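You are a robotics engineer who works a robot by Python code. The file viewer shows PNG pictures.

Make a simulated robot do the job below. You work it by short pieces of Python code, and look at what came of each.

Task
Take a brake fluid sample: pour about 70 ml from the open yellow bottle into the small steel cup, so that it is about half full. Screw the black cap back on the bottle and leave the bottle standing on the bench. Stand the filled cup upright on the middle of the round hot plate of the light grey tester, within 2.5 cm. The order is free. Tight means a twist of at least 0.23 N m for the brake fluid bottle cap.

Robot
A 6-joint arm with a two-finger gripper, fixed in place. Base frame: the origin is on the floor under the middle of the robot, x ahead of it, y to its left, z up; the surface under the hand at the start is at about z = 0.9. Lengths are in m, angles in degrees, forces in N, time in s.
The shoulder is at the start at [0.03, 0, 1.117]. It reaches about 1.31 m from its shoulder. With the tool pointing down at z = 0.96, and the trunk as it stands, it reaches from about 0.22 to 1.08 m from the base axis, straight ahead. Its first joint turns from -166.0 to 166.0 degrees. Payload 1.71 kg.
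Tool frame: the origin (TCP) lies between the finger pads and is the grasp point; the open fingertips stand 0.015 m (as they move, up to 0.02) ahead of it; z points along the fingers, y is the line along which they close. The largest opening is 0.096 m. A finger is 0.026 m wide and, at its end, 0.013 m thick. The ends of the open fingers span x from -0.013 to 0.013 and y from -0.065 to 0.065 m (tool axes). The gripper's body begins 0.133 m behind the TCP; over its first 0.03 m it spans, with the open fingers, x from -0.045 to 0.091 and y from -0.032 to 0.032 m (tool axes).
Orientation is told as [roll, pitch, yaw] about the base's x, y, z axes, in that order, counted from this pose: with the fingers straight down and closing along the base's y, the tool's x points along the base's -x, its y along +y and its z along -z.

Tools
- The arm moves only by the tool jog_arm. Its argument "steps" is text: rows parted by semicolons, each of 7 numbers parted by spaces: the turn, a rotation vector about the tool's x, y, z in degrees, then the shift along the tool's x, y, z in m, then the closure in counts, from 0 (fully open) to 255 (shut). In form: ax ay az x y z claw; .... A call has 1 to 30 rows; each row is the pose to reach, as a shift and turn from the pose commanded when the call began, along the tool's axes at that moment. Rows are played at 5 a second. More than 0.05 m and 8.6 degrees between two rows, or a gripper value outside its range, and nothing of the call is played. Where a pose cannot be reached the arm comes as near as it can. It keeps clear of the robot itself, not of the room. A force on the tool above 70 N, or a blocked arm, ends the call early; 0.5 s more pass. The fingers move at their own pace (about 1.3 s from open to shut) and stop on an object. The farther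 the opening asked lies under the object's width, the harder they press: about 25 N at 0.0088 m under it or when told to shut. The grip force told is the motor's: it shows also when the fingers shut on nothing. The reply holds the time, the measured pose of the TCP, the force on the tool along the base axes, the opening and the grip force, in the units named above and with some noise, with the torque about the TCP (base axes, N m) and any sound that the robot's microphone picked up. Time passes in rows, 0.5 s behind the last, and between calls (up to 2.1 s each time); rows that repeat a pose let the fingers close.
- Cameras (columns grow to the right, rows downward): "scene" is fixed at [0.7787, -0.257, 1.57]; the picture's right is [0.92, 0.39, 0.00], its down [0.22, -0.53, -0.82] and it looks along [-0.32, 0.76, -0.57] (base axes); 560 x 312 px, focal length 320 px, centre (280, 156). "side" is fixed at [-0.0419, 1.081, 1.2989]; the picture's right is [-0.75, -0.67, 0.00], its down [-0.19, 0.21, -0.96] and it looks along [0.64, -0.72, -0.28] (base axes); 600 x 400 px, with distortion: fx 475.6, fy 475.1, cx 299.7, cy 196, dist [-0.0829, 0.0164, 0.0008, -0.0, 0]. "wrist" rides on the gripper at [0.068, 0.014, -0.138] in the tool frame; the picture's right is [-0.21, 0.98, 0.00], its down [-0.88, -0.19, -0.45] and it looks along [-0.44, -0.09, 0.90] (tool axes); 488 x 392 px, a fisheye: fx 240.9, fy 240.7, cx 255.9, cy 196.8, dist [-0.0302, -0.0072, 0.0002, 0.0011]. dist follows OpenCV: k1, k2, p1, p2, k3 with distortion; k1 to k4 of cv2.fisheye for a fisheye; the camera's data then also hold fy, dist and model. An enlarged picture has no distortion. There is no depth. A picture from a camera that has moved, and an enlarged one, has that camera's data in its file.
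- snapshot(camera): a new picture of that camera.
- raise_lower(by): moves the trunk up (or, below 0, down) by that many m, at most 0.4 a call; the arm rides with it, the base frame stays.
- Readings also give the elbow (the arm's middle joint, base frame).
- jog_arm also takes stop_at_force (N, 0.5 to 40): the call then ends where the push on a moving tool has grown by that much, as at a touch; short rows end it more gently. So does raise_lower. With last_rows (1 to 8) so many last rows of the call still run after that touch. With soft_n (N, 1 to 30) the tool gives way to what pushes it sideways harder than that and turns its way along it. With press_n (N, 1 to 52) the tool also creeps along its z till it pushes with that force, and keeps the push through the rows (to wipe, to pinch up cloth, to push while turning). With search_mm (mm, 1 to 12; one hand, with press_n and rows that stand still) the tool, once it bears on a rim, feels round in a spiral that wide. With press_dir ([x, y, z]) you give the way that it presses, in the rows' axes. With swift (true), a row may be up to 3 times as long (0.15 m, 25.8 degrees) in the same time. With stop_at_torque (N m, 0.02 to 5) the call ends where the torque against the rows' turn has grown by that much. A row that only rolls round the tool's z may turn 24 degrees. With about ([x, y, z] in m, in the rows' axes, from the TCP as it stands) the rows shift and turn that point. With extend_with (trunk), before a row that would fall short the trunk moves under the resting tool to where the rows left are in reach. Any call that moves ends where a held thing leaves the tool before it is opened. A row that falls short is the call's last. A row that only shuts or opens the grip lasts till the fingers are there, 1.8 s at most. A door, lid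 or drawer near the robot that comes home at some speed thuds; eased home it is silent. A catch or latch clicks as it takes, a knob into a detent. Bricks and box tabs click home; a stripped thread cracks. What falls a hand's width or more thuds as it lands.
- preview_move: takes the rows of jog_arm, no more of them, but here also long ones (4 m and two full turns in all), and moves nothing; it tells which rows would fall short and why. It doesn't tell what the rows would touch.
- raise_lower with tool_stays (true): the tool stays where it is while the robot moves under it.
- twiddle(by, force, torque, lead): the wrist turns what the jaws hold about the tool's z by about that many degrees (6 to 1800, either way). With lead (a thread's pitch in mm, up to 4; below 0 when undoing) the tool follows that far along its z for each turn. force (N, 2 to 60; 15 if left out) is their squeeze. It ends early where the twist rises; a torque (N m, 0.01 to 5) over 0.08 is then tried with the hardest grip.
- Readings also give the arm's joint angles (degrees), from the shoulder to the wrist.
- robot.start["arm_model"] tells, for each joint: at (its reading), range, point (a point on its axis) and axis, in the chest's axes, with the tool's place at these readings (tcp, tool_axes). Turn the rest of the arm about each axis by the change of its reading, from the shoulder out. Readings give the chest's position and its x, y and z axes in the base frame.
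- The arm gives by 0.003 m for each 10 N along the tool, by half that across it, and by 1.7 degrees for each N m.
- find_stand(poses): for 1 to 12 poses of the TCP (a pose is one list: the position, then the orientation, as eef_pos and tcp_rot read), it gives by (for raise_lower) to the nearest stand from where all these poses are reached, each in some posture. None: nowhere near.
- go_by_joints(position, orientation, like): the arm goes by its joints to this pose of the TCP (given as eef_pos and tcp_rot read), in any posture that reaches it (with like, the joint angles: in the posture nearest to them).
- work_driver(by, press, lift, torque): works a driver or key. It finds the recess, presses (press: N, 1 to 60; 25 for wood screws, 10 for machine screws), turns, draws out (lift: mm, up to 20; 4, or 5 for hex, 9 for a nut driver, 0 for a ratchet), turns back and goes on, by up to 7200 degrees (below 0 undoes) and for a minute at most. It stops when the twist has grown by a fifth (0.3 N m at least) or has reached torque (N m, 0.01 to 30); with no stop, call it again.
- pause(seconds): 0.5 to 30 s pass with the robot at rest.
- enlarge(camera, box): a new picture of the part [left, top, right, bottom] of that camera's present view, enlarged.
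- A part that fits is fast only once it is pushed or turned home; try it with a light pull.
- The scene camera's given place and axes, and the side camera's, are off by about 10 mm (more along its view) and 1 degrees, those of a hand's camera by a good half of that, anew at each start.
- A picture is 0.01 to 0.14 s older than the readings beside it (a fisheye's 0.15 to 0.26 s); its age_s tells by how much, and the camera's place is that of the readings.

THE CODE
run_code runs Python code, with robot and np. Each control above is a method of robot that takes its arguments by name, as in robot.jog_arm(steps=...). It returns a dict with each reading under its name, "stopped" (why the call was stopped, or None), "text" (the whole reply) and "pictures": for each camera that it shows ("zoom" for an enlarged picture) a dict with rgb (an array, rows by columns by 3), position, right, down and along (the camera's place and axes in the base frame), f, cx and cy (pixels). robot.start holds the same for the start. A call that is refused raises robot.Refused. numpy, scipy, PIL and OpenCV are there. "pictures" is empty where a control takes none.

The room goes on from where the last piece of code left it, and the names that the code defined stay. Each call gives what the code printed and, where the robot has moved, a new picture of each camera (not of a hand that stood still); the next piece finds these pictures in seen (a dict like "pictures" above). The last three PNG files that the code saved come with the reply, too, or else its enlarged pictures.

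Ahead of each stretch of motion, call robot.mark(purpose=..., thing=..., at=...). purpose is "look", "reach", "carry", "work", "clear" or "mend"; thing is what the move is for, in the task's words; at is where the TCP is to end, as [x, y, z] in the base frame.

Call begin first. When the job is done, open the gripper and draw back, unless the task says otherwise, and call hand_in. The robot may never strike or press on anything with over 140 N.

Request:
begin()

```text
The code runs in /workdir/runs/start0.
clock: 0.0
eef_pos: [0.4796, 0.1407, 1.2037]
tcp_rot: [0.1, 0.3, 0.2]
force: [-0.6, 0.3, 0.3]
torque: [0.0, -0.05, 0.01]
grip_width: 0.0963
gripper_force: 0.0
joint angles: [-18.1, -10.1, 0.0, 108.4, -0.2, 89.2, 18.1]
elbow: [-0.052, -0.0248, 1.6063]
trunk travel left (down, up): [-0.284, 0.106]
chest position: [0.0184, -0.0005, 1.1169]
chest axes: [[0.9999, 0.0004, -0.0156], [-0.0004, 1.0, 0.0], [0.0156, 0.0, 0.9999]]
at 0 s; pictures: scene, wrist, side
```

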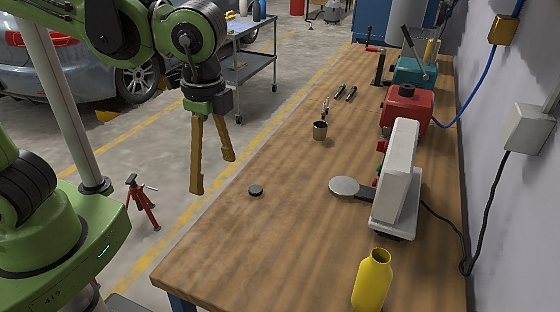

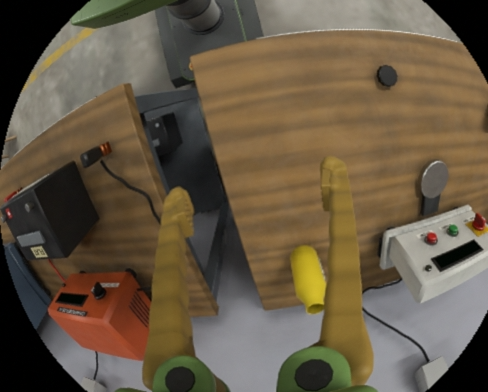

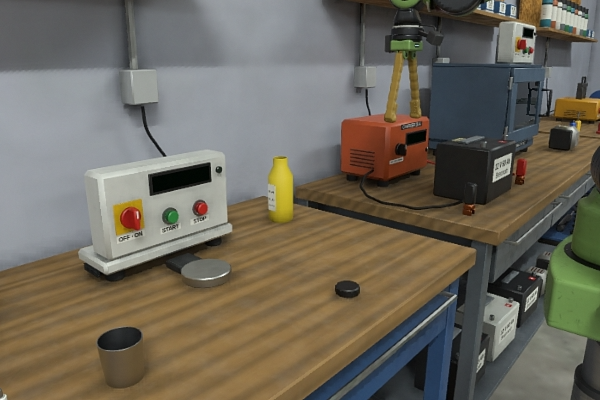

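```python
import json
s=robot.start
for k,v in s.items():
    if k=='pictures':
        for c,p in v.items():
            print(c,{kk:(vv if kk!='rgb' else vv.shape) for kk,vv in p.items()})
    else: print(k,v)
from PIL import Image
def save(p,name): Image.fromarray(np.asarray(p['rgb']).astype(np.uint8)).save(name)
Z={}
def zoom(cam,box,name):
    r=robot.enlarge(camera=cam,box=box); p=r['pictures']['zoom']; Z[name]=p; save(p,name+'.png')
    print(name,{kk:(vv if kk!='rgb' else vv.shape) for kk,vv in p.items()}); return p
zoom('side',[240,145,320,230],'sb');zoom('scene',[335,238,410,312],'cb');zoom('side',[85,315,165,395],'sc')
```

```text
stopped None
text clock: 0.0
eef_pos: [0.4796, 0.1407, 1.2037]
tcp_rot: [0.1, 0.3, 0.2]
force: [-0.6, 0.3, 0.3]
torque: [0.0, -0.05, 0.01]
grip_width: 0.0963
gripper_force: 0.0
joint angles: [-18.1, -10.1, 0.0, 108.4, -0.2, 89.2, 18.1]
elbow: [-0.052, -0.0248, 1.6063]
trunk travel left (down, up): [-0.284, 0.106]
chest position: [0.0184, -0.0005, 1.1169]
chest axes: [[0.9999, 0.0004, -0.0156], [-0.0004, 1.0, 0.0], [0.0156, 0.0, 0.9999]]
clock 0.0
eef_pos [0.4796, 0.1407, 1.2037]
tcp_rot [0.1, 0.3, 0.2]
force [-0.6, 0.3, 0.3]
torque [0.0, -0.05, 0.01]
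grip_width 0.0963
gripper_force 0.0
joint angles [-18.1, -10.1, 0.0, 108.4, -0.2, 89.2, 18.1]
elbow [-0.052, -0.0248, 1.6063]
trunk travel left (down, up) [-0.284, 0.106]
chest position [0.0184, -0.0005, 1.1169]
chest axes [[0.9999, 0.0004, -0.0156], [-0.0004, 1.0, 0.0], [0.0156, 0.0, 0.9999]]
scene {'position': array([ 0.7787, -0.257 ,  1.57  ]), 'right': array([0.9225, 0.3859, 0.    ]), 'down': array([ 0.2202, -0.5264, -0.8213]), 'along': array([-0.3169,  0.7576, -0.5706]), 'f': 320.0, 'cx': 280.0, 'cy': 156.0, 'age_s': 0.018, 'rgb': (312, 560, 3)}
wrist {'position': array([0.412 , 0.1549, 1.3403]), 'right': array([2.053e-01, 9.787e-01, 7.000e-04]), 'down': array([ 0.8772, -0.1843,  0.4435]), 'along': array([ 0.4341, -0.0904, -0.8963]), 'f': 240.9, 'cx': 255.9, 'cy': 196.8, 'fy': 240.7, 'dist': array([-0.0302, -0.0072,  0.0002,  0.0011]), 'model': 'fisheye', 'age_s': 0.203, 'rgb': (392, 488, 3)}
side {'position': array([-0.0419,  1.081 ,  1.2989]), 'right': array([-0.7467, -0.6652,  0.    ]), 'down': array([-0.1872,  0.2101, -0.9596]), 'along': array([ 0.6383, -0.7165, -0.2814]), 'f': 475.6, 'cx': 299.7, 'cy': 196.0, 'fy': 475.1, 'dist': array([-0.0829,  0.0164,  0.0008, -0.    ,  0.    ]), 'model': 'radial', 'age_s': 0.035, 'rgb': (400, 600, 3)}
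arm_model {'at': [-18.13, -10.08, 0.0, 108.36, -0.23, 89.2, 18.1], 'range': [[-164.0, 164.0], [-52.0, 84.0], [0.0, 0.0], [28.0, 167.0], [-164.0, 164.0], [-115.0, 115.0], [-172.0, 172.0]], 'point': [[0.0154, 0.0, -0.1774], [0.0126, 0.0, 0.0006], [-0.0146, -0.0082, 0.1477], [-0.0781, -0.0272, 0.4908], [0.3398, 0.1088, 0.3521], [0.4348, 0.1399, 0.3536], [0.4368, 0.14, 0.2886]], 'axis': [[0.0156, 0.0, -0.9999], [0.0, 0.0, 0.0], [0.0, 0.0, 0.0], [0.0, 0.0, 0.0], [0.9503, 0.3111, 0.0148], [-0.311, 0.9504, -0.0088], [0.0301, 0.0006, -0.9996]], 'slides': [False, False, False, False, False, False, False], 'tcp': [0.4424, 0.1401, 0.1017], 'tool_axes': [[-0.9996, -0.0005, -0.0301], [-0.0005, 1.0, 0.0006], [0.0301, 0.0006, -0.9996]]}
sb {'position': array([-0.0419,  1.081 ,  1.2989]), 'right': array([-0.7467, -0.6652,  0.    ]), 'down': array([-0.1872,  0.2101, -0.9596]), 'along': array([ 0.6383, -0.7165, -0.2814]), 'f': 2206.0, 'cx': 391.6, 'cy': 237.5, 'age_s': 0.035, 'rgb': (396, 600, 3)}
cb {'position': array([ 0.7787, -0.257 ,  1.57  ]), 'right': array([0.9225, 0.3859, 0.    ]), 'down': array([ 0.2202, -0.5264, -0.8213]), 'along': array([-0.3169,  0.7576, -0.5706]), 'f': 1349.2, 'cx': -110.0, 'cy': -345.7, 'age_s': 0.018, 'rgb': (312, 560, 3)}
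sc {'position': array([-0.0419,  1.081 ,  1.2989]), 'right': array([-0.7467, -0.6652,  0.    ]), 'down': array([-0.1872,  0.2101, -0.9596]), 'along': array([ 0.6383, -0.7165, -0.2814]), 'f': 2219.5, 'cx': 1134.2, 'cy': -562.2, 'age_s': 0.035, 'rgb': (396, 600, 3)}
at 0 s; pictures: sb.png, cb.png, sc.png
```

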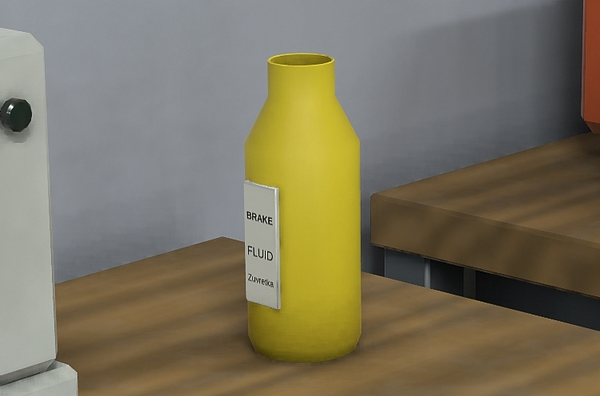

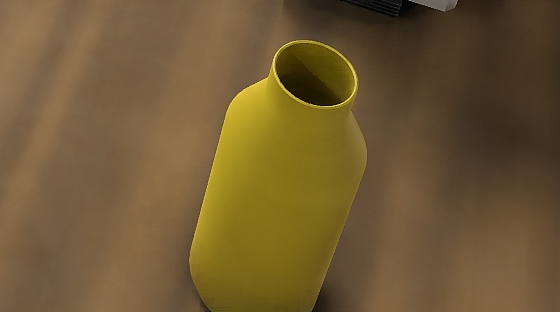

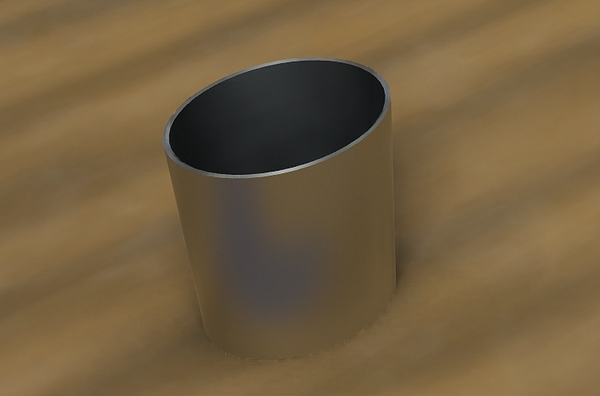

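```python
zoom('side',[317,269,377,309],'sk');zoom('scene',[230,171,280,211],'ck');zoom('scene',[295,110,345,150],'cc')
```

```text
sk {'position': array([-0.0419,  1.081 ,  1.2989]), 'right': array([-0.7467, -0.6652,  0.    ]), 'down': array([-0.1872,  0.2101, -0.9596]), 'along': array([ 0.6383, -0.7165, -0.2814]), 'f': 4637.8, 'cx': -163.7, 'cy': -714.0, 'age_s': 0.035, 'rgb': (396, 600, 3)}
ck {'position': array([ 0.7787, -0.257 ,  1.57  ]), 'right': array([0.9225, 0.3859, 0.    ]), 'down': array([ 0.2202, -0.5264, -0.8213]), 'along': array([-0.3169,  0.7576, -0.5706]), 'f': 2495.9, 'cx': 475.0, 'cy': -117.0, 'age_s': 0.018, 'rgb': (312, 560, 3)}
cc {'position': array([ 0.7787, -0.257 ,  1.57  ]), 'right': array([0.9225, 0.3859, 0.    ]), 'down': array([ 0.2202, -0.5264, -0.8213]), 'along': array([-0.3169,  0.7576, -0.5706]), 'f': 2495.9, 'cx': -32.0, 'cy': 358.8, 'age_s': 0.018, 'rgb': (312, 560, 3)}
at 0 s; pictures: sk.png, ck.png, cc.png
```

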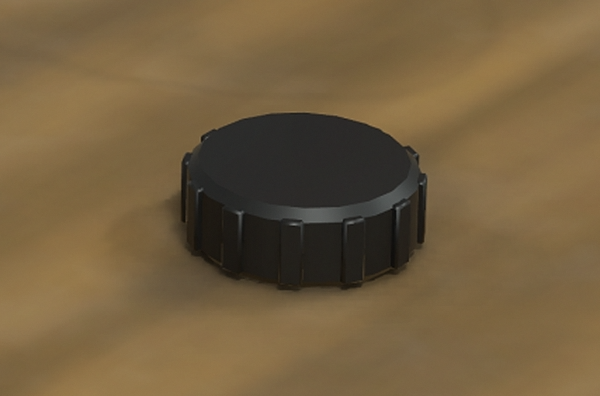

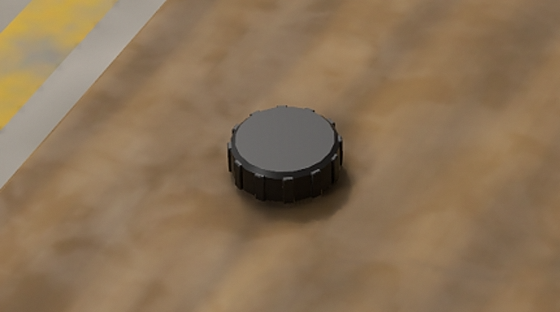

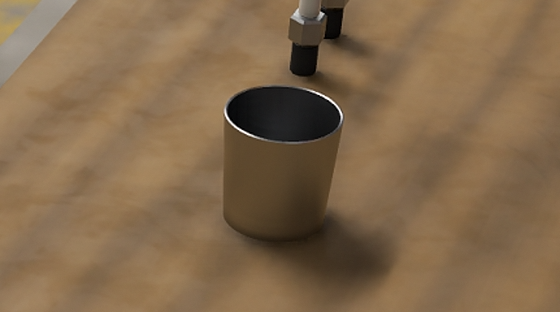

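```python
zoom('side',[165,245,245,300],'sp');zoom('scene',[315,162,375,212],'cp');zoom('wrist',[395,145,475,225],'wp')
```

```text
sp {'position': array([-0.0419,  1.081 ,  1.2989]), 'right': array([-0.7467, -0.6652,  0.    ]), 'down': array([-0.1872,  0.2101, -0.9596]), 'along': array([ 0.6383, -0.7165, -0.2814]), 'f': 3361.9, 'cx': 974.6, 'cy': -347.5, 'age_s': 0.035, 'rgb': (396, 600, 3)}
cp {'position': array([ 0.7787, -0.257 ,  1.57  ]), 'right': array([0.9225, 0.3859, 0.    ]), 'down': array([ 0.2202, -0.5264, -0.8213]), 'along': array([-0.3169,  0.7576, -0.5706]), 'f': 1996.7, 'cx': -125.6, 'cy': -37.4, 'age_s': 0.018, 'rgb': (312, 560, 3)}
wp {'position': array([0.412 , 0.1549, 1.3403]), 'right': array([2.053e-01, 9.787e-01, 7.000e-04]), 'down': array([ 0.8772, -0.1843,  0.4435]), 'along': array([ 0.4341, -0.0904, -0.8963]), 'f': 651.2, 'cx': -430.8, 'cy': 294.7, 'age_s': 0.203, 'rgb': (488, 488, 3)}
at 0 s; pictures: sp.png, cp.png, wp.png
```

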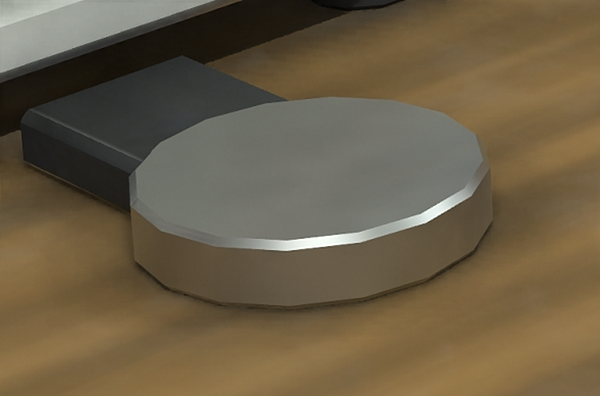

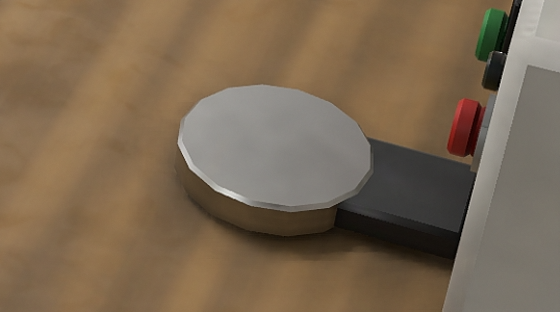

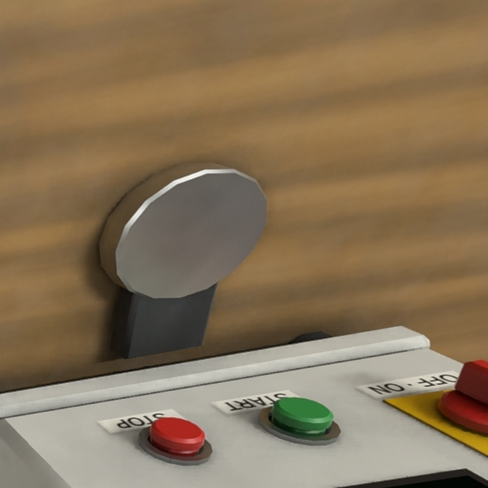

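```python
zoom('wrist',[355,45,420,105],'wk');zoom('wrist',[270,235,350,325],'wb');zoom('scene',[160,90,270,200],'cg')
```

```text
wk {'position': array([0.412 , 0.1549, 1.3403]), 'right': array([2.053e-01, 9.787e-01, 7.000e-04]), 'down': array([ 0.8772, -0.1843,  0.4435]), 'along': array([ 0.4341, -0.0904, -0.8963]), 'f': 839.6, 'cx': -392.0, 'cy': 832.8, 'age_s': 0.203, 'rgb': (488, 488, 3)}
wb {'position': array([0.412 , 0.1549, 1.3403]), 'right': array([2.053e-01, 9.787e-01, 7.000e-04]), 'down': array([ 0.8772, -0.1843,  0.4435]), 'along': array([ 0.4341, -0.0904, -0.8963]), 'f': 1018.5, 'cx': -25.2, 'cy': -163.4, 'age_s': 0.203, 'rgb': (488, 488, 3)}
cg {'position': array([ 0.7787, -0.257 ,  1.57  ]), 'right': array([0.9225, 0.3859, 0.    ]), 'down': array([ 0.2202, -0.5264, -0.8213]), 'along': array([-0.3169,  0.7576, -0.5706]), 'f': 907.6, 'cx': 464.4, 'cy': 187.2, 'age_s': 0.018, 'rgb': (312, 560, 3)}
at 0 s; pictures: wk.png, wb.png, cg.png
```

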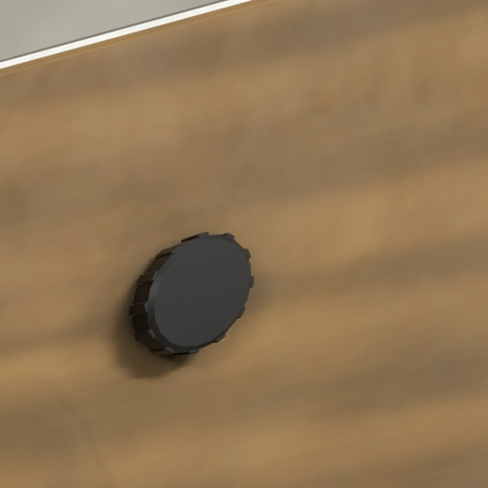

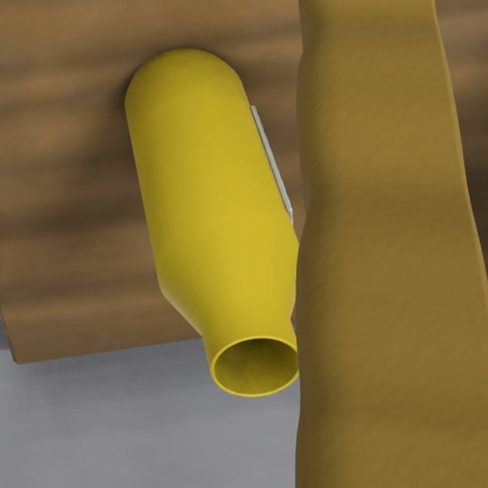

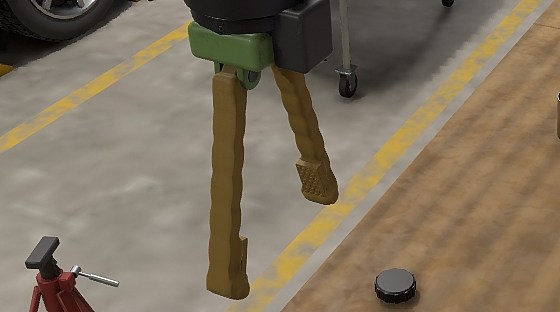

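```python
def ray(p,u,v):
    d=np.array(p['along'])+np.array(p['right'])*(u-p['cx'])/p['f']+np.array(p['down'])*(v-p['cy'])/p.get('fy',p['f'])
    return np.array(p['position']),d/np.linalg.norm(d)
def tri(*obs):
    A=np.zeros((3,3));b=np.zeros(3);rs=[]
    for n,u,v in obs:
        o,d=ray(Z[n],u,v);M=np.eye(3)-np.outer(d,d);A+=M;b+=M@o;rs.append((o,M))
    x=np.linalg.solve(A,b)
    return x.round(4),[round(float(np.linalg.norm(M@(x-o))),4) for o,M in rs]
def onz(n,u,v,z):
    o,d=ray(Z[n] if isinstance(n,str) else n,u,v);return o+d*(z-o[2])/d[2]
def proj(p,X):
    p=Z[p] if isinstance(p,str) else p
    d=np.array(X)-p['position'];z=d@p['along']
    return np.stack([p['cx']+p['f']*(d@p['right'])/z,p['cy']+p['f']*(d@p['down'])/z],-1)
print('mouth',tri(('sb',301,60),('cb',315,74),('wb',256,367)))
print('cap',tri(('sk',303,160),('ck',285,139),('wk',202,291)))
print('plate',tri(('sp',310,168),('cp',276,146),('wp',192,235)))
print('cup',tri(('sc',278,118),('cc',284,114)))
for a in [[('sb',301,60),('cb',315,74),('wb',256,367)],[('sk',303,160),('ck',285,139),('wk',202,291)],[('sp',310,168),('cp',276,146),('wp',192,235)]]:
    print(tri(a[0],a[1]),tri(a[0],a[2]),tri(a[1],a[2]))
```

```text
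mouth (array([0.812 , 0.1942, 1.0496]), [0.0073, 0.0067, 0.0088])
cap (array([0.4139, 0.43  , 0.8983]), [0.0055, 0.0079, 0.0056])
plate (array([0.6672, 0.5615, 0.8986]), [0.002, 0.004, 0.0039])
cup (array([0.4952, 0.8373, 0.9442]), [0.001, 0.001])
(array([0.8074, 0.2012, 1.0436]), [0.0025, 0.0025]) (array([0.8249, 0.1903, 1.0448]), [0.0048, 0.0048]) (array([0.806 , 0.1877, 1.061 ]), [0.0031, 0.0031])
(array([0.4094, 0.4364, 0.8996]), [0.005, 0.005]) (array([0.4187, 0.4286, 0.8935]), [0.002, 0.002]) (array([0.4169, 0.4114, 0.9203]), [0.0004, 0.0004])
(array([0.6641, 0.5638, 0.8978]), [0.0018, 0.0018]) (array([0.6709, 0.5618, 0.897 ]), [0.0015, 0.0015]) (array([0.665 , 0.5513, 0.9081]), [0.0014, 0.0014])
at 0 s; pictures: none, as the robot has not moved
```

```python
zoom('side',[70,140,250,290],'st');zoom('wrist',[375,195,488,310],'wt');zoom('scene',[345,110,445,245],'ct')
```

```text
st {'position': array([-0.0419,  1.081 ,  1.2989]), 'right': array([-0.7467, -0.6652,  0.    ]), 'down': array([-0.1872,  0.2101, -0.9596]), 'along': array([ 0.6383, -0.7165, -0.2814]), 'f': 1226.1, 'cx': 666.8, 'cy': 147.8, 'age_s': 0.035, 'rgb': (396, 600, 3)}
wt {'position': array([0.412 , 0.1549, 1.3403]), 'right': array([2.053e-01, 9.787e-01, 7.000e-04]), 'down': array([ 0.8772, -0.1843,  0.4435]), 'along': array([ 0.4341, -0.0904, -0.8963]), 'f': 226.3, 'cx': 2.5, 'cy': 2.5, 'age_s': 0.203, 'rgb': (488, 488, 3)}
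ct {'position': array([ 0.7787, -0.257 ,  1.57  ]), 'right': array([0.9225, 0.3859, 0.    ]), 'down': array([ 0.2202, -0.5264, -0.8213]), 'along': array([-0.3169,  0.7576, -0.5706]), 'f': 739.5, 'cx': 14.2, 'cy': 106.3, 'age_s': 0.018, 'rgb': (312, 560, 3)}
at 0 s; pictures: st.png, wt.png, ct.png
```

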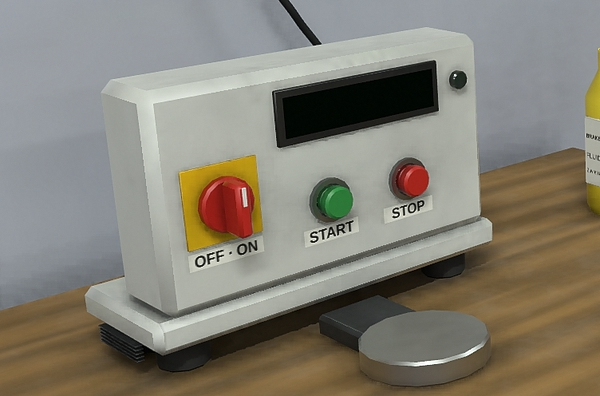

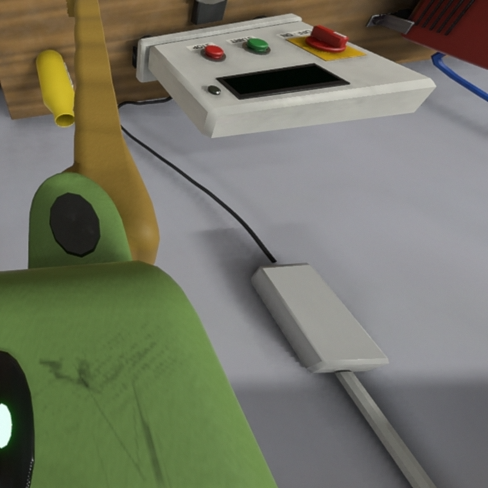

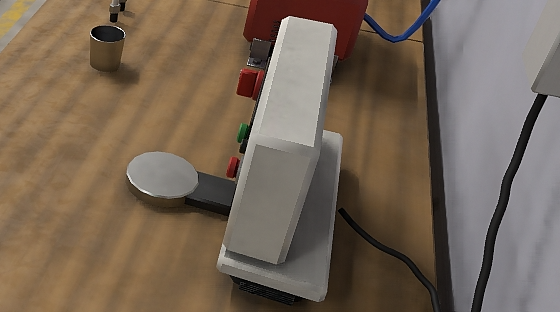

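```python
zoom('side',[365,35,445,130],'sg');zoom('wrist',[140,130,380,270],'wg');zoom('scene',[180,135,245,200],'cg2')
```

```text
sg {'position': array([-0.0419,  1.081 ,  1.2989]), 'right': array([-0.7467, -0.6652,  0.    ]), 'down': array([-0.1872,  0.2101, -0.9596]), 'along': array([ 0.6383, -0.7165, -0.2814]), 'f': 1923.2, 'cx': -131.5, 'cy': 663.6, 'age_s': 0.035, 'rgb': (396, 600, 3)}
wg {'position': array([0.412 , 0.1549, 1.3403]), 'right': array([2.053e-01, 9.787e-01, 7.000e-04]), 'down': array([ 0.8772, -0.1843,  0.4435]), 'along': array([ 0.4341, -0.0904, -0.8963]), 'f': 426.6, 'cx': 233.6, 'cy': 236.7, 'age_s': 0.203, 'rgb': (488, 488, 3)}
cg2 {'position': array([ 0.7787, -0.257 ,  1.57  ]), 'right': array([0.9225, 0.3859, 0.    ]), 'down': array([ 0.2202, -0.5264, -0.8213]), 'along': array([-0.3169,  0.7576, -0.5706]), 'f': 1536.0, 'cx': 604.0, 'cy': 100.8, 'age_s': 0.018, 'rgb': (312, 560, 3)}
at 0 s; pictures: sg.png, wg.png, cg2.png
```

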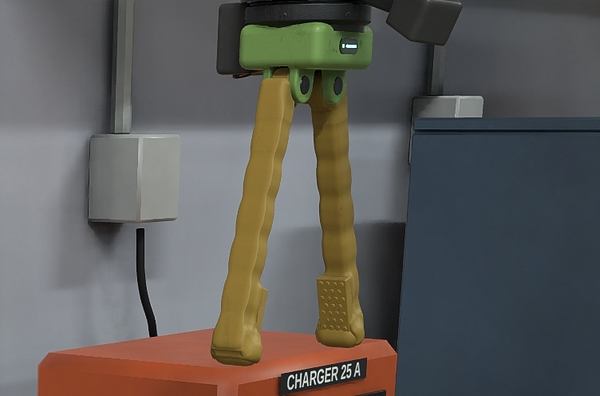

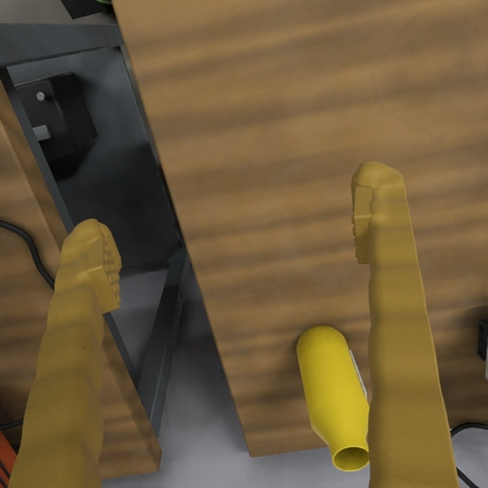

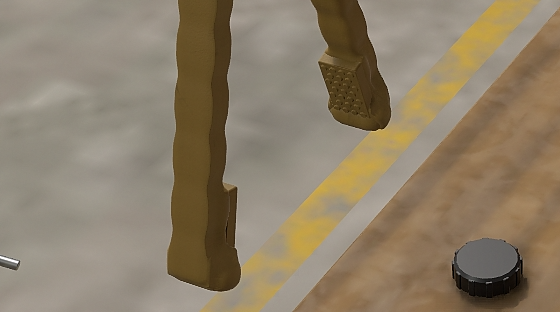

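```python
zoom('side',[435,225,515,285],'se');zoom('wrist',[160,30,230,100],'we');zoom('scene',[125,250,185,300],'ce')
```

```text
se {'position': array([-0.0419,  1.081 ,  1.2989]), 'right': array([-0.7467, -0.6652,  0.    ]), 'down': array([-0.1872,  0.2101, -0.9596]), 'along': array([ 0.6383, -0.7165, -0.2814]), 'f': 3055.0, 'cx': -842.6, 'cy': -187.4, 'age_s': 0.035, 'rgb': (396, 600, 3)}
we {'position': array([0.412 , 0.1549, 1.3403]), 'right': array([2.053e-01, 9.787e-01, 7.000e-04]), 'down': array([ 0.8772, -0.1843,  0.4435]), 'along': array([ 0.4341, -0.0904, -0.8963]), 'f': 983.8, 'cx': 561.9, 'cy': 910.8, 'age_s': 0.203, 'rgb': (488, 488, 3)}
ce {'position': array([ 0.7787, -0.257 ,  1.57  ]), 'right': array([0.9225, 0.3859, 0.    ]), 'down': array([ 0.2202, -0.5264, -0.8213]), 'along': array([-0.3169,  0.7576, -0.5706]), 'f': 1996.7, 'cx': 1060.0, 'cy': -586.6, 'age_s': 0.018, 'rgb': (312, 560, 3)}
at 0 s; pictures: se.png, we.png, ce.png
```

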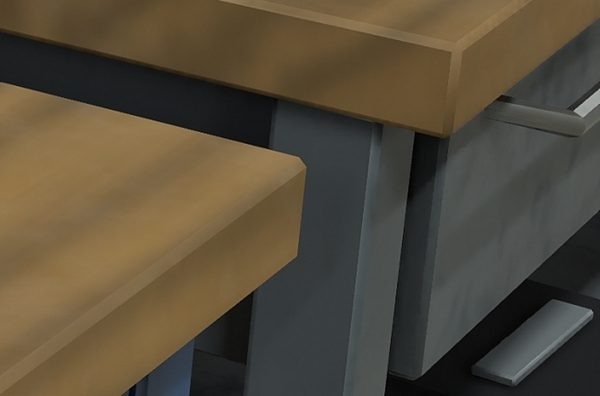

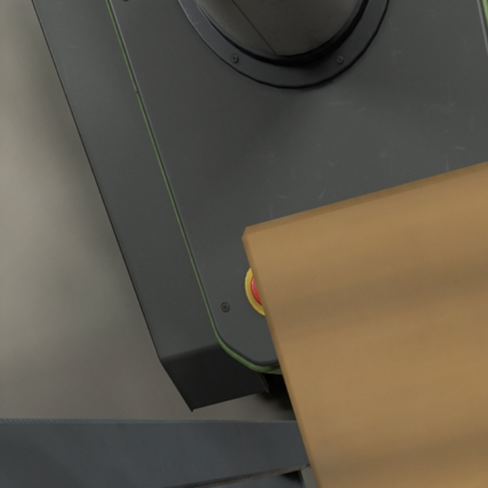

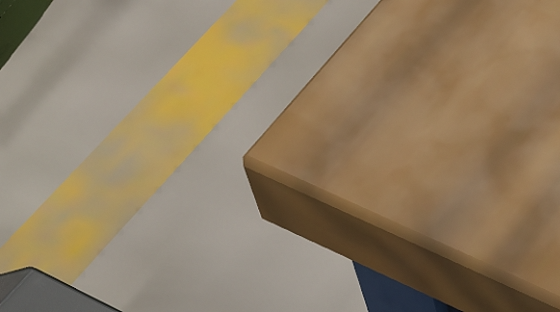

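```python
from scipy.spatial.transform import Rotation as Rot
from scipy.optimize import least_squares
R0=np.diag([-1.,1,-1])
def rpy2R(r): return Rot.from_euler('xyz',r,degrees=True).as_matrix()@R0
def R2rpy(R): return Rot.from_matrix(R@R0.T).as_euler('xyz',degrees=True)
CAM={'s':0,'c':1,'w':2}
cal=np.zeros((3,6))
def campose(p,ci,c=None):
    c=cal if c is None else c
    Rc=np.stack([p['right'],p['down'],p['along']],1)
    U,_,Vt=np.linalg.svd(Rc);Rc=U@Vt
    return np.array(p['position'])+Rc@c[ci,:3],Rc@Rot.from_rotvec(c[ci,3:]).as_matrix()
def P(n,X,c=None):
    p=Z[n];o,Rc=campose(p,CAM[n[0]],c);d=(np.array(X)-o)@Rc
    return np.stack([p['cx']+p['f']*d[...,0]/d[...,2],p['cy']+p['f']*d[...,1]/d[...,2]],-1)
def RAY(n,u,v,c=None):
    p=Z[n];o,Rc=campose(p,CAM[n[0]],c);d=Rc@np.array([(u-p['cx'])/p['f'],(v-p['cy'])/p['f'],1]);return o,d/np.linalg.norm(d)
def ONZ(n,u,v,z):
    o,d=RAY(n,u,v);return o+d*(z-o[2])/d[2]
OBS={'mouth':[('sb',301,60),('cb',315,74),('wb',256,367)],
'cap':[('sk',303,160),('ck',285,139),('wk',202,291)],
'plate':[('sp',310,166),('cp',276,145),('wp',192,235)],
'cup':[('sc',279,117),('cc',284,114)],
'corner':[('se',298,157),('we',250,233),('ce',247,154)],
'red':[('st',417,181),('wp',178,432),('cp',457,127)],
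'green':[('st',338,202),('wp',303,412),('cp',483,36)],
'corner2':[('sb',222,237),('wb',17,362)]}
p0=np.array(s['eef_pos']);Rs=rpy2R(s['tcp_rot'])
tp=p0+Rs@[0,0.057,0.012];tm=p0+Rs@[0,-0.057,0.012]
KN=[(tp,'sg',236,355,.002),(tm,'sg',340,340,.002),(tm,'cg2',205,273,.003),(tp,'cg2',362,115,.003),(tm,'wg',92,240,.004),(tp,'wg',378,183,.004)]
def BA(extra=None,verbose=True):
    global cal,PT
    names=list(OBS)
    x0=np.concatenate([cal.ravel()]+[tri(*OBS[n])[0] for n in names])
    def res(x):
        c=x[:18].reshape(3,6);pts=dict(zip(names,x[18:].reshape(-1,3)));r=[]
        r+=list(c[0]/[.007,.007,.012,.012,.012,.012]);r+=list(c[1]/[.007,.007,.012,.012,.012,.012]);r+=list(c[2]/[.004,.004,.006,.007,.007,.007])
        for n in names:
            for im,u,v in OBS[n]:
                dist=np.linalg.norm(pts[n]-Z[im]['position'])
                sig=np.hypot(1.5,Z[im]['f']*0.0005/dist)
                r+=list((P(im,pts[n],c)-[u,v])/sig)
        for X,im,u,v,sg in KN:
            dist=np.linalg.norm(X-Z[im]['position']);r+=list((P(im,X,c)-[u,v])/(Z[im]['f']*sg/dist))
        r.append((pts['corner'][2]-pts['corner2'][2])/.002)
        if extra: r+=list(extra(pts,c))
        return np.array(r)
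    o=least_squares(res,x0,x_scale=.01);cal=o.x[:18].reshape(3,6);PT=dict(zip(names,o.x[18:].reshape(-1,3)))
    sd=np.sqrt(np.diag(np.linalg.inv(o.jac.T@o.jac)))
    if verbose:
        print('cost',o.cost,len(o.fun));print((cal[:,:3]*1000).round(1),np.degrees(cal[:,3:]).round(2))
        for i,n in enumerate(names): print(n,PT[n].round(4),(sd[18+3*i:21+3*i]*1000).round(1))
    return o
o=BA();print(o.fun.round(1))
def dia(n,a,b,z): return np.linalg.norm(ONZ(n,*a,z)-ONZ(n,*b,z))
print('cup d',dia('cc',(223,113),(344,115),PT['cup'][2]))
print('cap d',dia('sk',(181,175),(427,175),PT['cap'][2]-.002))
print('neck d',dia('sb',(267,60),(335,60),PT['mouth'][2]))
for z in np.arange(.87,1.06,.01): print(round(z,3),P('sb',[*PT['mouth'][:2],z]).round(),P('cc',[*PT['cup'][:2],z]).round(),P('sp',[*PT['plate'][:2],z]).round(),P('sk',[*PT['cap'][:2],z]).round())
```

```text
cost 10.256940715422932 75
[[ 3.2 -7.4  0.2]
 [ 2.3 -3.7 -1.5]
 [ 1.5  3.8 -6.6]] [[ 0.76  0.26  0.13]
 [-0.2   0.09 -1.29]
 [ 0.05 -0.34  0.24]]
mouth [0.8109 0.1879 1.0674] [3.4 2.5 2. ]
cap [0.4192 0.4205 0.9122] [2.2 3.3 2.9]
plate [0.6695 0.5507 0.9154] [3.1 4.3 3.2]
cup [0.5002 0.8248 0.9557] [3.6 6.2 3.7]
corner [0.3228 0.0523 0.897 ] [2.1 2.5 3.1]
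red [0.7565 0.485  1.0071] [3.3 3.9 2.7]
green [0.7564 0.5603 1.0066] [3.5 4.4 2.9]
corner2 [1.0165 0.0532 0.8966] [6.5 3.9 3.4]
[ 0.5 -1.1  0.   1.1  0.4  0.2  0.3 -0.5 -0.1 -0.3  0.1 -1.9  0.4  1.
 -1.1  0.1 -0.9  0.6 -0.5 -0.4 -0.2  0.1 -0.2 -0.2  0.5  0.2 -0.   0.1
  0.5  0.5  0.1  0.4 -0.7 -0.1  0.2  1.3 -0.3 -0.2 -0.4  0.3 -0.4  0.2
 -0.5 -0.4  0.3  0.  -0.2 -0.6 -0.2 -0.6  0.2 -0.   0.8 -0.1  0.  -0.9
  1.  -0.3  0.3  0.2  0.2  0.3 -0.3  0.1  0.1 -0.6 -0.3  0.  -0.2 -0.5
  0.5  0.4 -0.2  0.5  0.2]
cup d 0.06119538846180885
cap d 0.046299881490525774
neck d 0.038490382562527674
0.87 [304. 388.] [268. 258.] [319. 315.] [299. 362.]
0.88 [304. 372.] [270. 241.] [317. 283.] [300. 315.]
0.89 [304. 356.] [272. 225.] [315. 250.] [301. 267.]
0.9 [303. 340.] [273. 209.] [313. 218.] [303. 219.]
0.91 [303. 324.] [275. 192.] [311. 185.] [304. 171.]
0.92 [303. 308.] [277. 175.] [309. 152.] [306. 122.]
0.93 [303. 291.] [279. 159.] [307. 119.] [307.  74.]
0.94 [303. 275.] [280. 142.] [305.  85.] [308.  25.]
0.95 [302. 258.] [282. 124.] [303.  52.] [310. -25.]
0.96 [302. 242.] [284. 107.] [301.  18.] [311. -75.]
0.97 [302. 225.] [286.  90.] [299. -16.] [ 313. -125.]
0.98 [302. 208.] [288.  72.] [297. -50.] [ 314. -175.]
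0.99 [302. 192.] [290.  54.] [295. -84.] [ 316. -225.]
1.0 [301. 175.] [291.  36.] [ 293. -119.] [ 317. -276.]
1.01 [301. 158.] [293.  18.] [ 291. -154.] [ 318. -328.]
1.02 [301. 141.] [295.  -0.] [ 289. -189.] [ 320. -379.]
1.03 [301. 124.] [297. -19.] [ 287. -224.] [ 321. -431.]
1.04 [301. 107.] [299. -37.] [ 285. -259.] [ 323. -484.]
1.05 [300.  89.] [301. -56.] [ 283. -295.] [ 324. -536.]
1.06 [300.  72.] [303. -75.] [ 281. -331.] [ 326. -589.]
at 0 s; pictures: none, as the robot has not moved
```

```python
from scipy.spatial.transform import Slerp
from scipy.interpolate import BSpline
ST={'p':p0.copy(),'R':Rs.copy(),'c':0}
LOG=[]
def rows_txt(poses,about=None):
    out=[]
    for p,R,c in poses:
        rv=Rot.from_matrix(ST['R'].T@R).as_rotvec(degrees=True);d=ST['R'].T@(np.array(p)-ST['p'])
        out.append('%.3f %.3f %.3f %.5f %.5f %.5f %d'%(*rv,*d,round(c)))
    return '; '.join(out)
def maxstep(poses):
    ps=[(ST['p'],ST['R'],0)]+list(poses)
    return (round(max(np.linalg.norm(np.array(b[0])-a[0]) for a,b in zip(ps,ps[1:])),4),round(max(np.degrees(Rot.from_matrix(a[1].T@b[1]).magnitude()) for a,b in zip(ps,ps[1:])),2))
def show(r): print({k:r[k] for k in r if k not in('text','pictures','chest axes','chest position','elbow')})
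def go(poses,quiet=False,**kw):
    global last
    r=robot.jog_arm(steps=rows_txt(poses),**kw);last=r;LOG.append({k:r[k] for k in r if k!='pictures'})
    if r['stopped'] or 'press_n' in kw or 'soft_n' in kw: ST.update(p=np.array(r['eef_pos']),R=rpy2R(r['tcp_rot']),c=poses[-1][2])
    else: ST.update(p=np.array(poses[-1][0],float),R=poses[-1][1],c=poses[-1][2])
    if not quiet: print(r['text'])
    return r
def prof(n,a=0.25,b=None):
    b=a if b is None else b
    t=(np.arange(2000)+.5)/2000;v=np.minimum(1,np.minimum(t/a,(1-t)/b));v=np.sin(v*np.pi/2);c=np.r_[0,np.cumsum(v)];c/=c[-1]
    return np.interp(np.arange(1,n+1)/n,np.linspace(0,1,2001),c)
def curve(pts,ss):
    pts=np.array(pts,float);k=min(2,len(pts)-1);kn=np.r_[[0]*k,np.linspace(0,1,len(pts)-k+1),[1]*k]
    q=BSpline(kn,pts,k)(np.linspace(0,1,1000));L=np.r_[0,np.cumsum(np.linalg.norm(np.diff(q,axis=0),axis=1))]
    return np.stack([np.interp(ss*L[-1],L,q[:,i]) for i in range(3)],1)
def path(pts,R1=None,n=10,c1=None,rs=(0,1),a=.25,b=None):
    R1=ST['R'] if R1 is None else R1;c1=ST['c'] if c1 is None else c1
    ss=prof(n,a,b);q=curve([ST['p']]+list(pts),ss);sl=Slerp([0,1],Rot.from_matrix([ST['R'],R1]))
    tt=np.clip((np.arange(1,n+1)/n-rs[0])/(rs[1]-rs[0]),0,1);u=np.interp(tt,np.linspace(0,1,101),np.r_[0,prof(100,.2)])
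    return [(q[i],sl(u[i]).as_matrix(),ST['c']+(c1-ST['c'])*u[i]) for i in range(n)]
# arm model
AM=s['arm_model'];ax=np.array(AM['axis']);pt=np.array(AM['point']);at=np.array(AM['at'])
ax[1]=ax[3]=np.array([-0.311,0.9504,-0.0049])
CH=np.array(s['chest axes']).T;CP=np.array(s['chest position'])
def FK(q,allp=False):
    R=np.eye(3);t=np.zeros(3);js=[]
    for i in range(7):
        js.append(CP+CH@(R@pt[i]+t))
        if i==2: continue
        Ri=Rot.from_rotvec(ax[i]/np.linalg.norm(ax[i])*np.radians(q[i]-at[i])).as_matrix()
        t=t+R@(pt[i]-Ri@pt[i]);R=R@Ri
    o=CP+CH@(R@np.array(AM['tcp'])+t),CH@R@np.array(AM['tool_axes']).T
    return (o,js) if allp else o
print(FK(at,True))
def IK(p,R,q0):
    idx=[0,1,3,4,5,6]
    def f(x):
        q=np.zeros(7);q[idx]=x;a,b=FK(q);return np.r_[(a-p)*3,Rot.from_matrix(b.T@R).as_rotvec()]
    o=least_squares(f,np.array(q0)[idx]);q=np.zeros(7);q[idx]=o.x;return q
def joints(poses,q0,every=1):
    q=np.array(q0,float)
    for i,(p,R,c) in enumerate(poses):
        q=IK(p,R,q)
        if i%every==0 or i==len(poses)-1: print(i,np.round(p,3),q.round(0))
    return q
Rc=rpy2R([0,0,80])
pl=path([[0.495,0.72,1.17],[0.500,0.825,1.015]],Rc,n=21)
print(maxstep(pl));joints(pl,at,5)
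print(robot.preview_move(steps=rows_txt(pl))['text'])
def Rside(az,down):
    # camera on top, fingers point along azimuth az, 'down' degrees below level
    a,d=np.radians([az,down]);h=np.array([np.cos(a),np.sin(a),0]);u=np.array([0,0,1.])
    z=h*np.cos(d)-u*np.sin(d);x=h*np.sin(d)+u*np.cos(d);return np.stack([x,np.cross(z,x),z],1)
q=[-40,30,0,60,0,90,-100]
for az,dn in[(-10,25),(-20,25),(-10,15),(-20,15)]:
    print(az,dn,IK(np.array([.811,.188,.97]),Rside(az,dn),[-20,10,0,110,-40,40,-120]).round())
for dn in (20,40,60,80,100,110,120):
    print(dn,IK(np.array([.57,.55,1.0]),Rside(0,dn),[-40,10,0,110,-40,40,-120]).round())
```

```text
((array([0.46228624, 0.13977696, 1.21168839]), array([[-9.999694e-01, -8.905900e-04,  1.450299e-02],
       [-8.998400e-04,  9.999998e-01,  6.120400e-04],
       [-1.450323e-02,  6.077400e-04, -9.999696e-01]])), [array([ 3.103102e-02, -4.938400e-04,  9.392775e-01]), array([ 3.10081000e-02, -4.94960000e-04,  1.11730338e+00]), array([ 0.00610886, -0.00870584,  1.26481299]), array([-0.05202483, -0.02773124,  1.60886928]), array([0.36361526, 0.10843592, 1.46366391]), array([0.45861672, 0.13957392, 1.46368176]), array([0.45960248, 0.13967472, 1.39865706])])
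(np.float64(0.0423), np.float64(4.45))
0 [0.48  0.147 1.203] [-18.  -7.   0. 107.   0.  89.  17.]
5 [0.484 0.313 1.19 ] [-35.   3.   0.  99.   0.  87.  15.]
10 [0.49  0.522 1.159] [-49.  20.   0.  82.   0.  87.   6.]
15 [0.496 0.723 1.095] [-57.  41.   0.  58.   0.  90.  -7.]
20 [0.5   0.825 1.015] [-60.  55.   0.  42.  -0.  91. -20.]
would fall short: row 9, 10, 11, 12, 13, 14, 15, 16, 17, 18, 19, 20, 21 (row 9: the arm would meet the robot's body; short by 0.009 m and 1.0 degrees; another posture of the arm reaches the last pose; with extend_with the robot looks for a place from which the rows are in reach)
-10 25 [ -22.   34.    0.  104. -109.   31.  -54.]
-20 25 [-25.  36.   0. 101. -95.  40. -60.]
-10 15 [ -23.   37.    0.  105. -126.   40.  -37.]
-20 15 [ -26.   39.    0.  101. -110.   48.  -46.]
20 [-61.  35.   0. 100. -90.  55. -58.]
40 [-58.  30.   0.  97. -61.  48. -84.]
60 [ -53.   29.    0.   91.  -30.   53. -112.]
80 [ -48.   32.    0.   83.   -8.   67. -129.]
100 [ -43.   38.    0.   73.    7.   85. -138.]
110 [ -41.   42.    0.   68.   13.   94. -140.]
120 [ -40.   47.    0.   62.   19.  103. -140.]
at 0 s; pictures: scene, wrist, side
```

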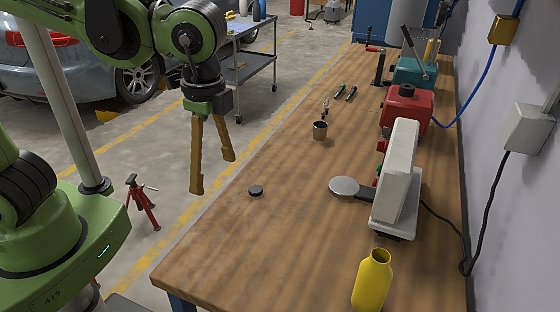

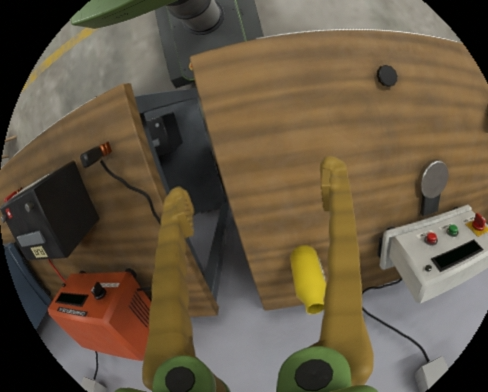

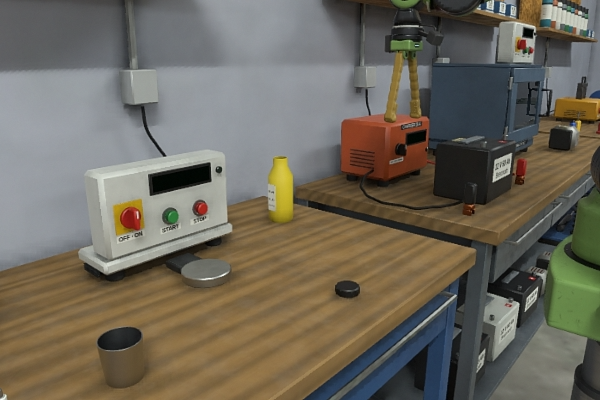

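```python
zoom('scene',[0,0,260,312],'crob');zoom('side',[380,0,600,400],'srob')
def pv(p,R,c=0): return robot.preview_move(steps=rows_txt([(np.array(p),R,c)]))['text']
for nm,p,R in [('cup',[.5,.825,.94],Rc),('cup hi',[.5,.825,1.1],Rc),('plate',[.67,.55,.96],Rc),('plate hi',[.67,.55,1.1],Rc),('cap',[.419,.42,.92],Rc),('cap hi',[.419,.42,1.05],Rc),('bottle',[.811,.188,.97],Rside(-15,25))]:
    print(nm,pv(p,R))
    print('   ',robot.find_stand(poses=[list(p)+list(R2rpy(R))])['text'])
```

```text
crob {'position': array([ 0.7787, -0.257 ,  1.57  ]), 'right': array([0.9225, 0.3859, 0.    ]), 'down': array([ 0.2202, -0.5264, -0.8213]), 'along': array([-0.3169,  0.7576, -0.5706]), 'f': 320.0, 'cx': 280.0, 'cy': 156.0, 'age_s': 0.018, 'rgb': (312, 560, 3)}
srob {'position': array([-0.0419,  1.081 ,  1.2989]), 'right': array([-0.7467, -0.6652,  0.    ]), 'down': array([-0.1872,  0.2101, -0.9596]), 'along': array([ 0.6383, -0.7165, -0.2814]), 'f': 448.5, 'cx': 293.1, 'cy': 194.1, 'age_s': 0.035, 'rgb': (396, 600, 3)}
cup would fall short: row 1 (row 1: the arm would meet the robot's body; short by 0.463 m and 50.0 degrees; another posture of the arm reaches the last pose; with extend_with the robot looks for a place from which the rows are in reach)
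    by: 0.0
cup hi would fall short: row 1 (row 1: the arm would meet the robot's body; short by 0.406 m and 47.0 degrees; another posture of the arm reaches the last pose; with extend_with the robot looks for a place from which the rows are in reach)
    by: 0.1
plate every row is in reach
    by: 0.0
plate hi every row is in reach
    by: 0.1
cap every row is in reach
    by: 0.0
cap hi would fall short: row 1 (row 1: the arm would meet the robot's body; short by 0.028 m and 7.0 degrees; the last pose is in reach with the trunk moved by -0.05 m; with extend_with the robot looks for a place from which the rows are in reach)
    by: -0.1
bottle every row is in reach
    by: 0.0
at 0 s; pictures: scene, wrist, side, crob.png, srob.png
```

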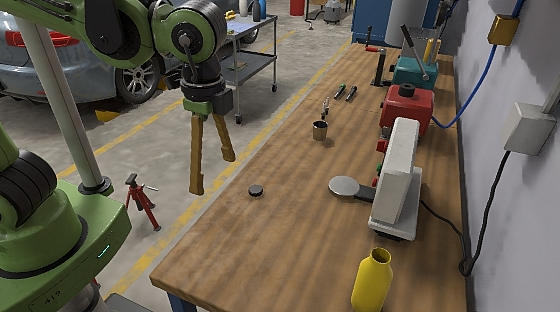

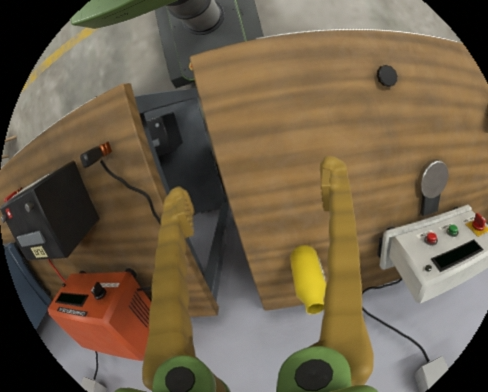

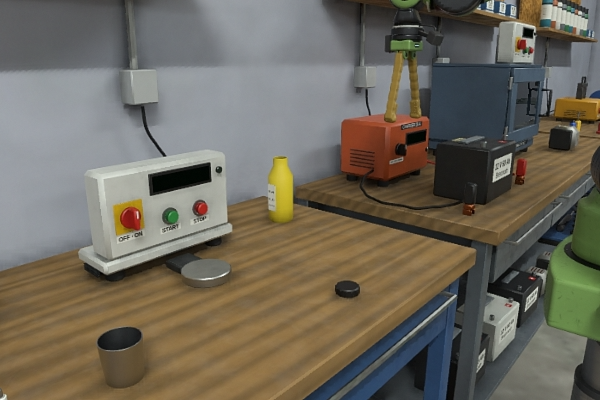

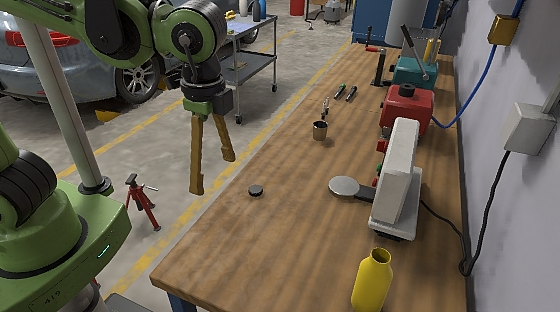

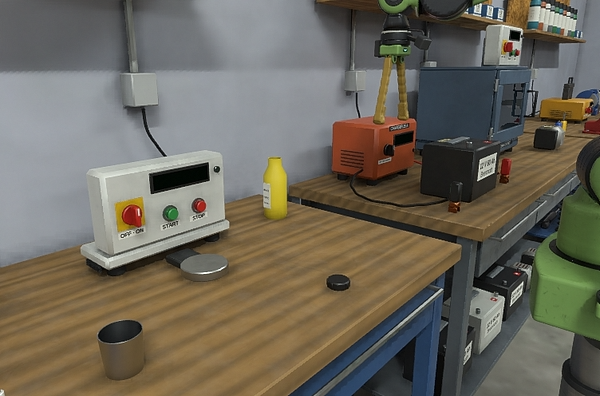

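```python
for via in ([[0.55,0.4,1.06],[0.54,0.7,1.03]],[[0.6,0.4,1.06],[0.57,0.7,1.03]],[[0.52,0.4,1.04],[0.5,0.7,1.02]],[[0.66,0.4,1.06],[0.62,0.7,1.03]],[[0.6,0.45,1.1]],[[0.56,0.45,1.08]]):
    pl=path(via+[[0.500,0.825,1.005]],Rc,n=22)
    print(via,maxstep(pl),robot.preview_move(steps=rows_txt(pl+[(np.array([.5,.825,.935]),Rc,0)]))['text'])
for z in (.9,.95,1.0): print(ONZ('crob',95,186,z))
```

```text
[[0.55, 0.4, 1.06], [0.54, 0.7, 1.03]] (np.float64(0.0406), np.float64(4.24)) every row is in reach
[[0.6, 0.4, 1.06], [0.57, 0.7, 1.03]] (np.float64(0.0417), np.float64(4.24)) every row is in reach
[[0.52, 0.4, 1.04], [0.5, 0.7, 1.02]] (np.float64(0.0404), np.float64(4.24)) every row is in reach
[[0.66, 0.4, 1.06], [0.62, 0.7, 1.03]] (np.float64(0.0441), np.float64(4.24)) every row is in reach
[[0.6, 0.45, 1.1]] (np.float64(0.0402), np.float64(4.24)) every row is in reach
[[0.56, 0.45, 1.08]] (np.float64(0.0399), np.float64(4.24)) every row is in reach
[-0.05773287  0.23221484  0.9       ]
[0.00446142 0.19604699 0.95      ]
[0.0666557  0.15987913 1.        ]
at 0 s; pictures: scene, wrist, side
```

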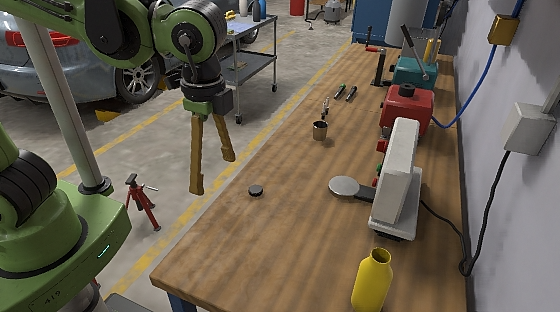

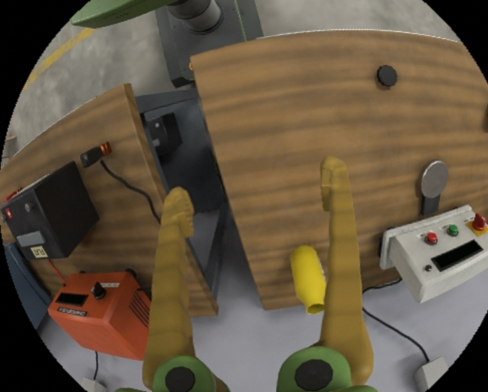

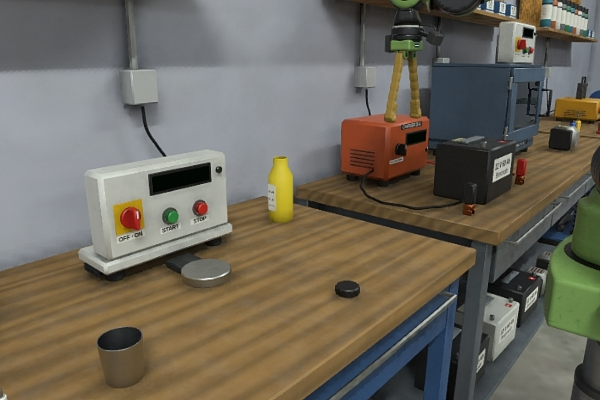

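```python
def A_(p,R): return (np.array(p,float),R,0)
for azg,azp,dn in[(-15,0,25),(-10,10,25),(-10,10,30)]:
    seq=[A_([.55,.45,1.09],rpy2R([0,0,40])),A_([.5,.825,1.005],Rc),A_([.5,.825,.935],Rc),A_([.55,.75,1.0],Rc),A_([.67,.55,.955],Rc),A_([.66,.55,1.03],Rc),
     A_([.66,.35,1.05],Rside(-50,55)),A_([.72,.21,1.02],Rside(azg,dn)),A_([.811,.188,.975],Rside(azg,dn)),A_([.66,.3,1.02],Rside(azg,dn)),A_([.58,.53,1.02],Rside(azp,dn+20)),A_([.57,.535,.98],Rside(azp,dn+60)),A_([.57,.535,1.02],Rside(azp,dn+90))]
    print(azg,azp,dn,robot.preview_move(steps=rows_txt(seq))['text'])
joints(seq,at)
```

```text
-15 0 25 every row is in reach
-10 10 25 would fall short: row 11, 12, 13 (row 11: joint 6 at its end (1 is at the shoulder); short by 0.031 m and 42.0 degrees; another posture of the arm reaches the last pose; with extend_with the robot looks for a place from which the rows are in reach)
-10 10 30 would fall short: row 11, 12, 13 (row 11: joint 6 at its end (1 is at the shoulder); short by 0.031 m and 41.0 degrees; another posture of the arm reaches the last pose; with extend_with the robot looks for a place from which the rows are in reach)
0 [0.55 0.45 1.09] [-41.  22.   0.  87.  -0.  80.   1.]
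1 [0.5   0.825 1.005] [-60.  56.   0.  43.  -0.  90. -20.]
2 [0.5   0.825 0.935] [-60.  59.   0.  45.  -0.  85. -20.]
3 [0.55 0.75 1.  ] [-55.  51.   0.  52.  -0.  86. -25.]
4 [0.67  0.55  0.955] [-41.  45.   0.  66.  -0.  77. -39.]
5 [0.66 0.55 1.03] [-41.  40.   0.  66.  -0.  82. -39.]
6 [0.66 0.35 1.05] [-41.  28.   0.  87. -36.  76. -79.]
7 [0.72 0.21 1.02] [-28.  22.   0. 112. -90.  32. -69.]
8 [0.811 0.188 0.975] [-22.  32.   0. 103. -95.  27. -67.]
9 [0.66 0.3  1.02] [-39.  22.   0. 112. -84.  41. -68.]
10 [0.58 0.53 1.02] [ -52.   25.    0.   98.  -41.   41. -112.]
11 [0.57  0.535 0.98 ] [ -45.   35.    0.   80.   -0.   73. -145.]
12 [0.57  0.535 1.02 ] [ -40.   46.    0.   61.   15.  107. -149.]
at 0 s; pictures: scene, wrist, side
```

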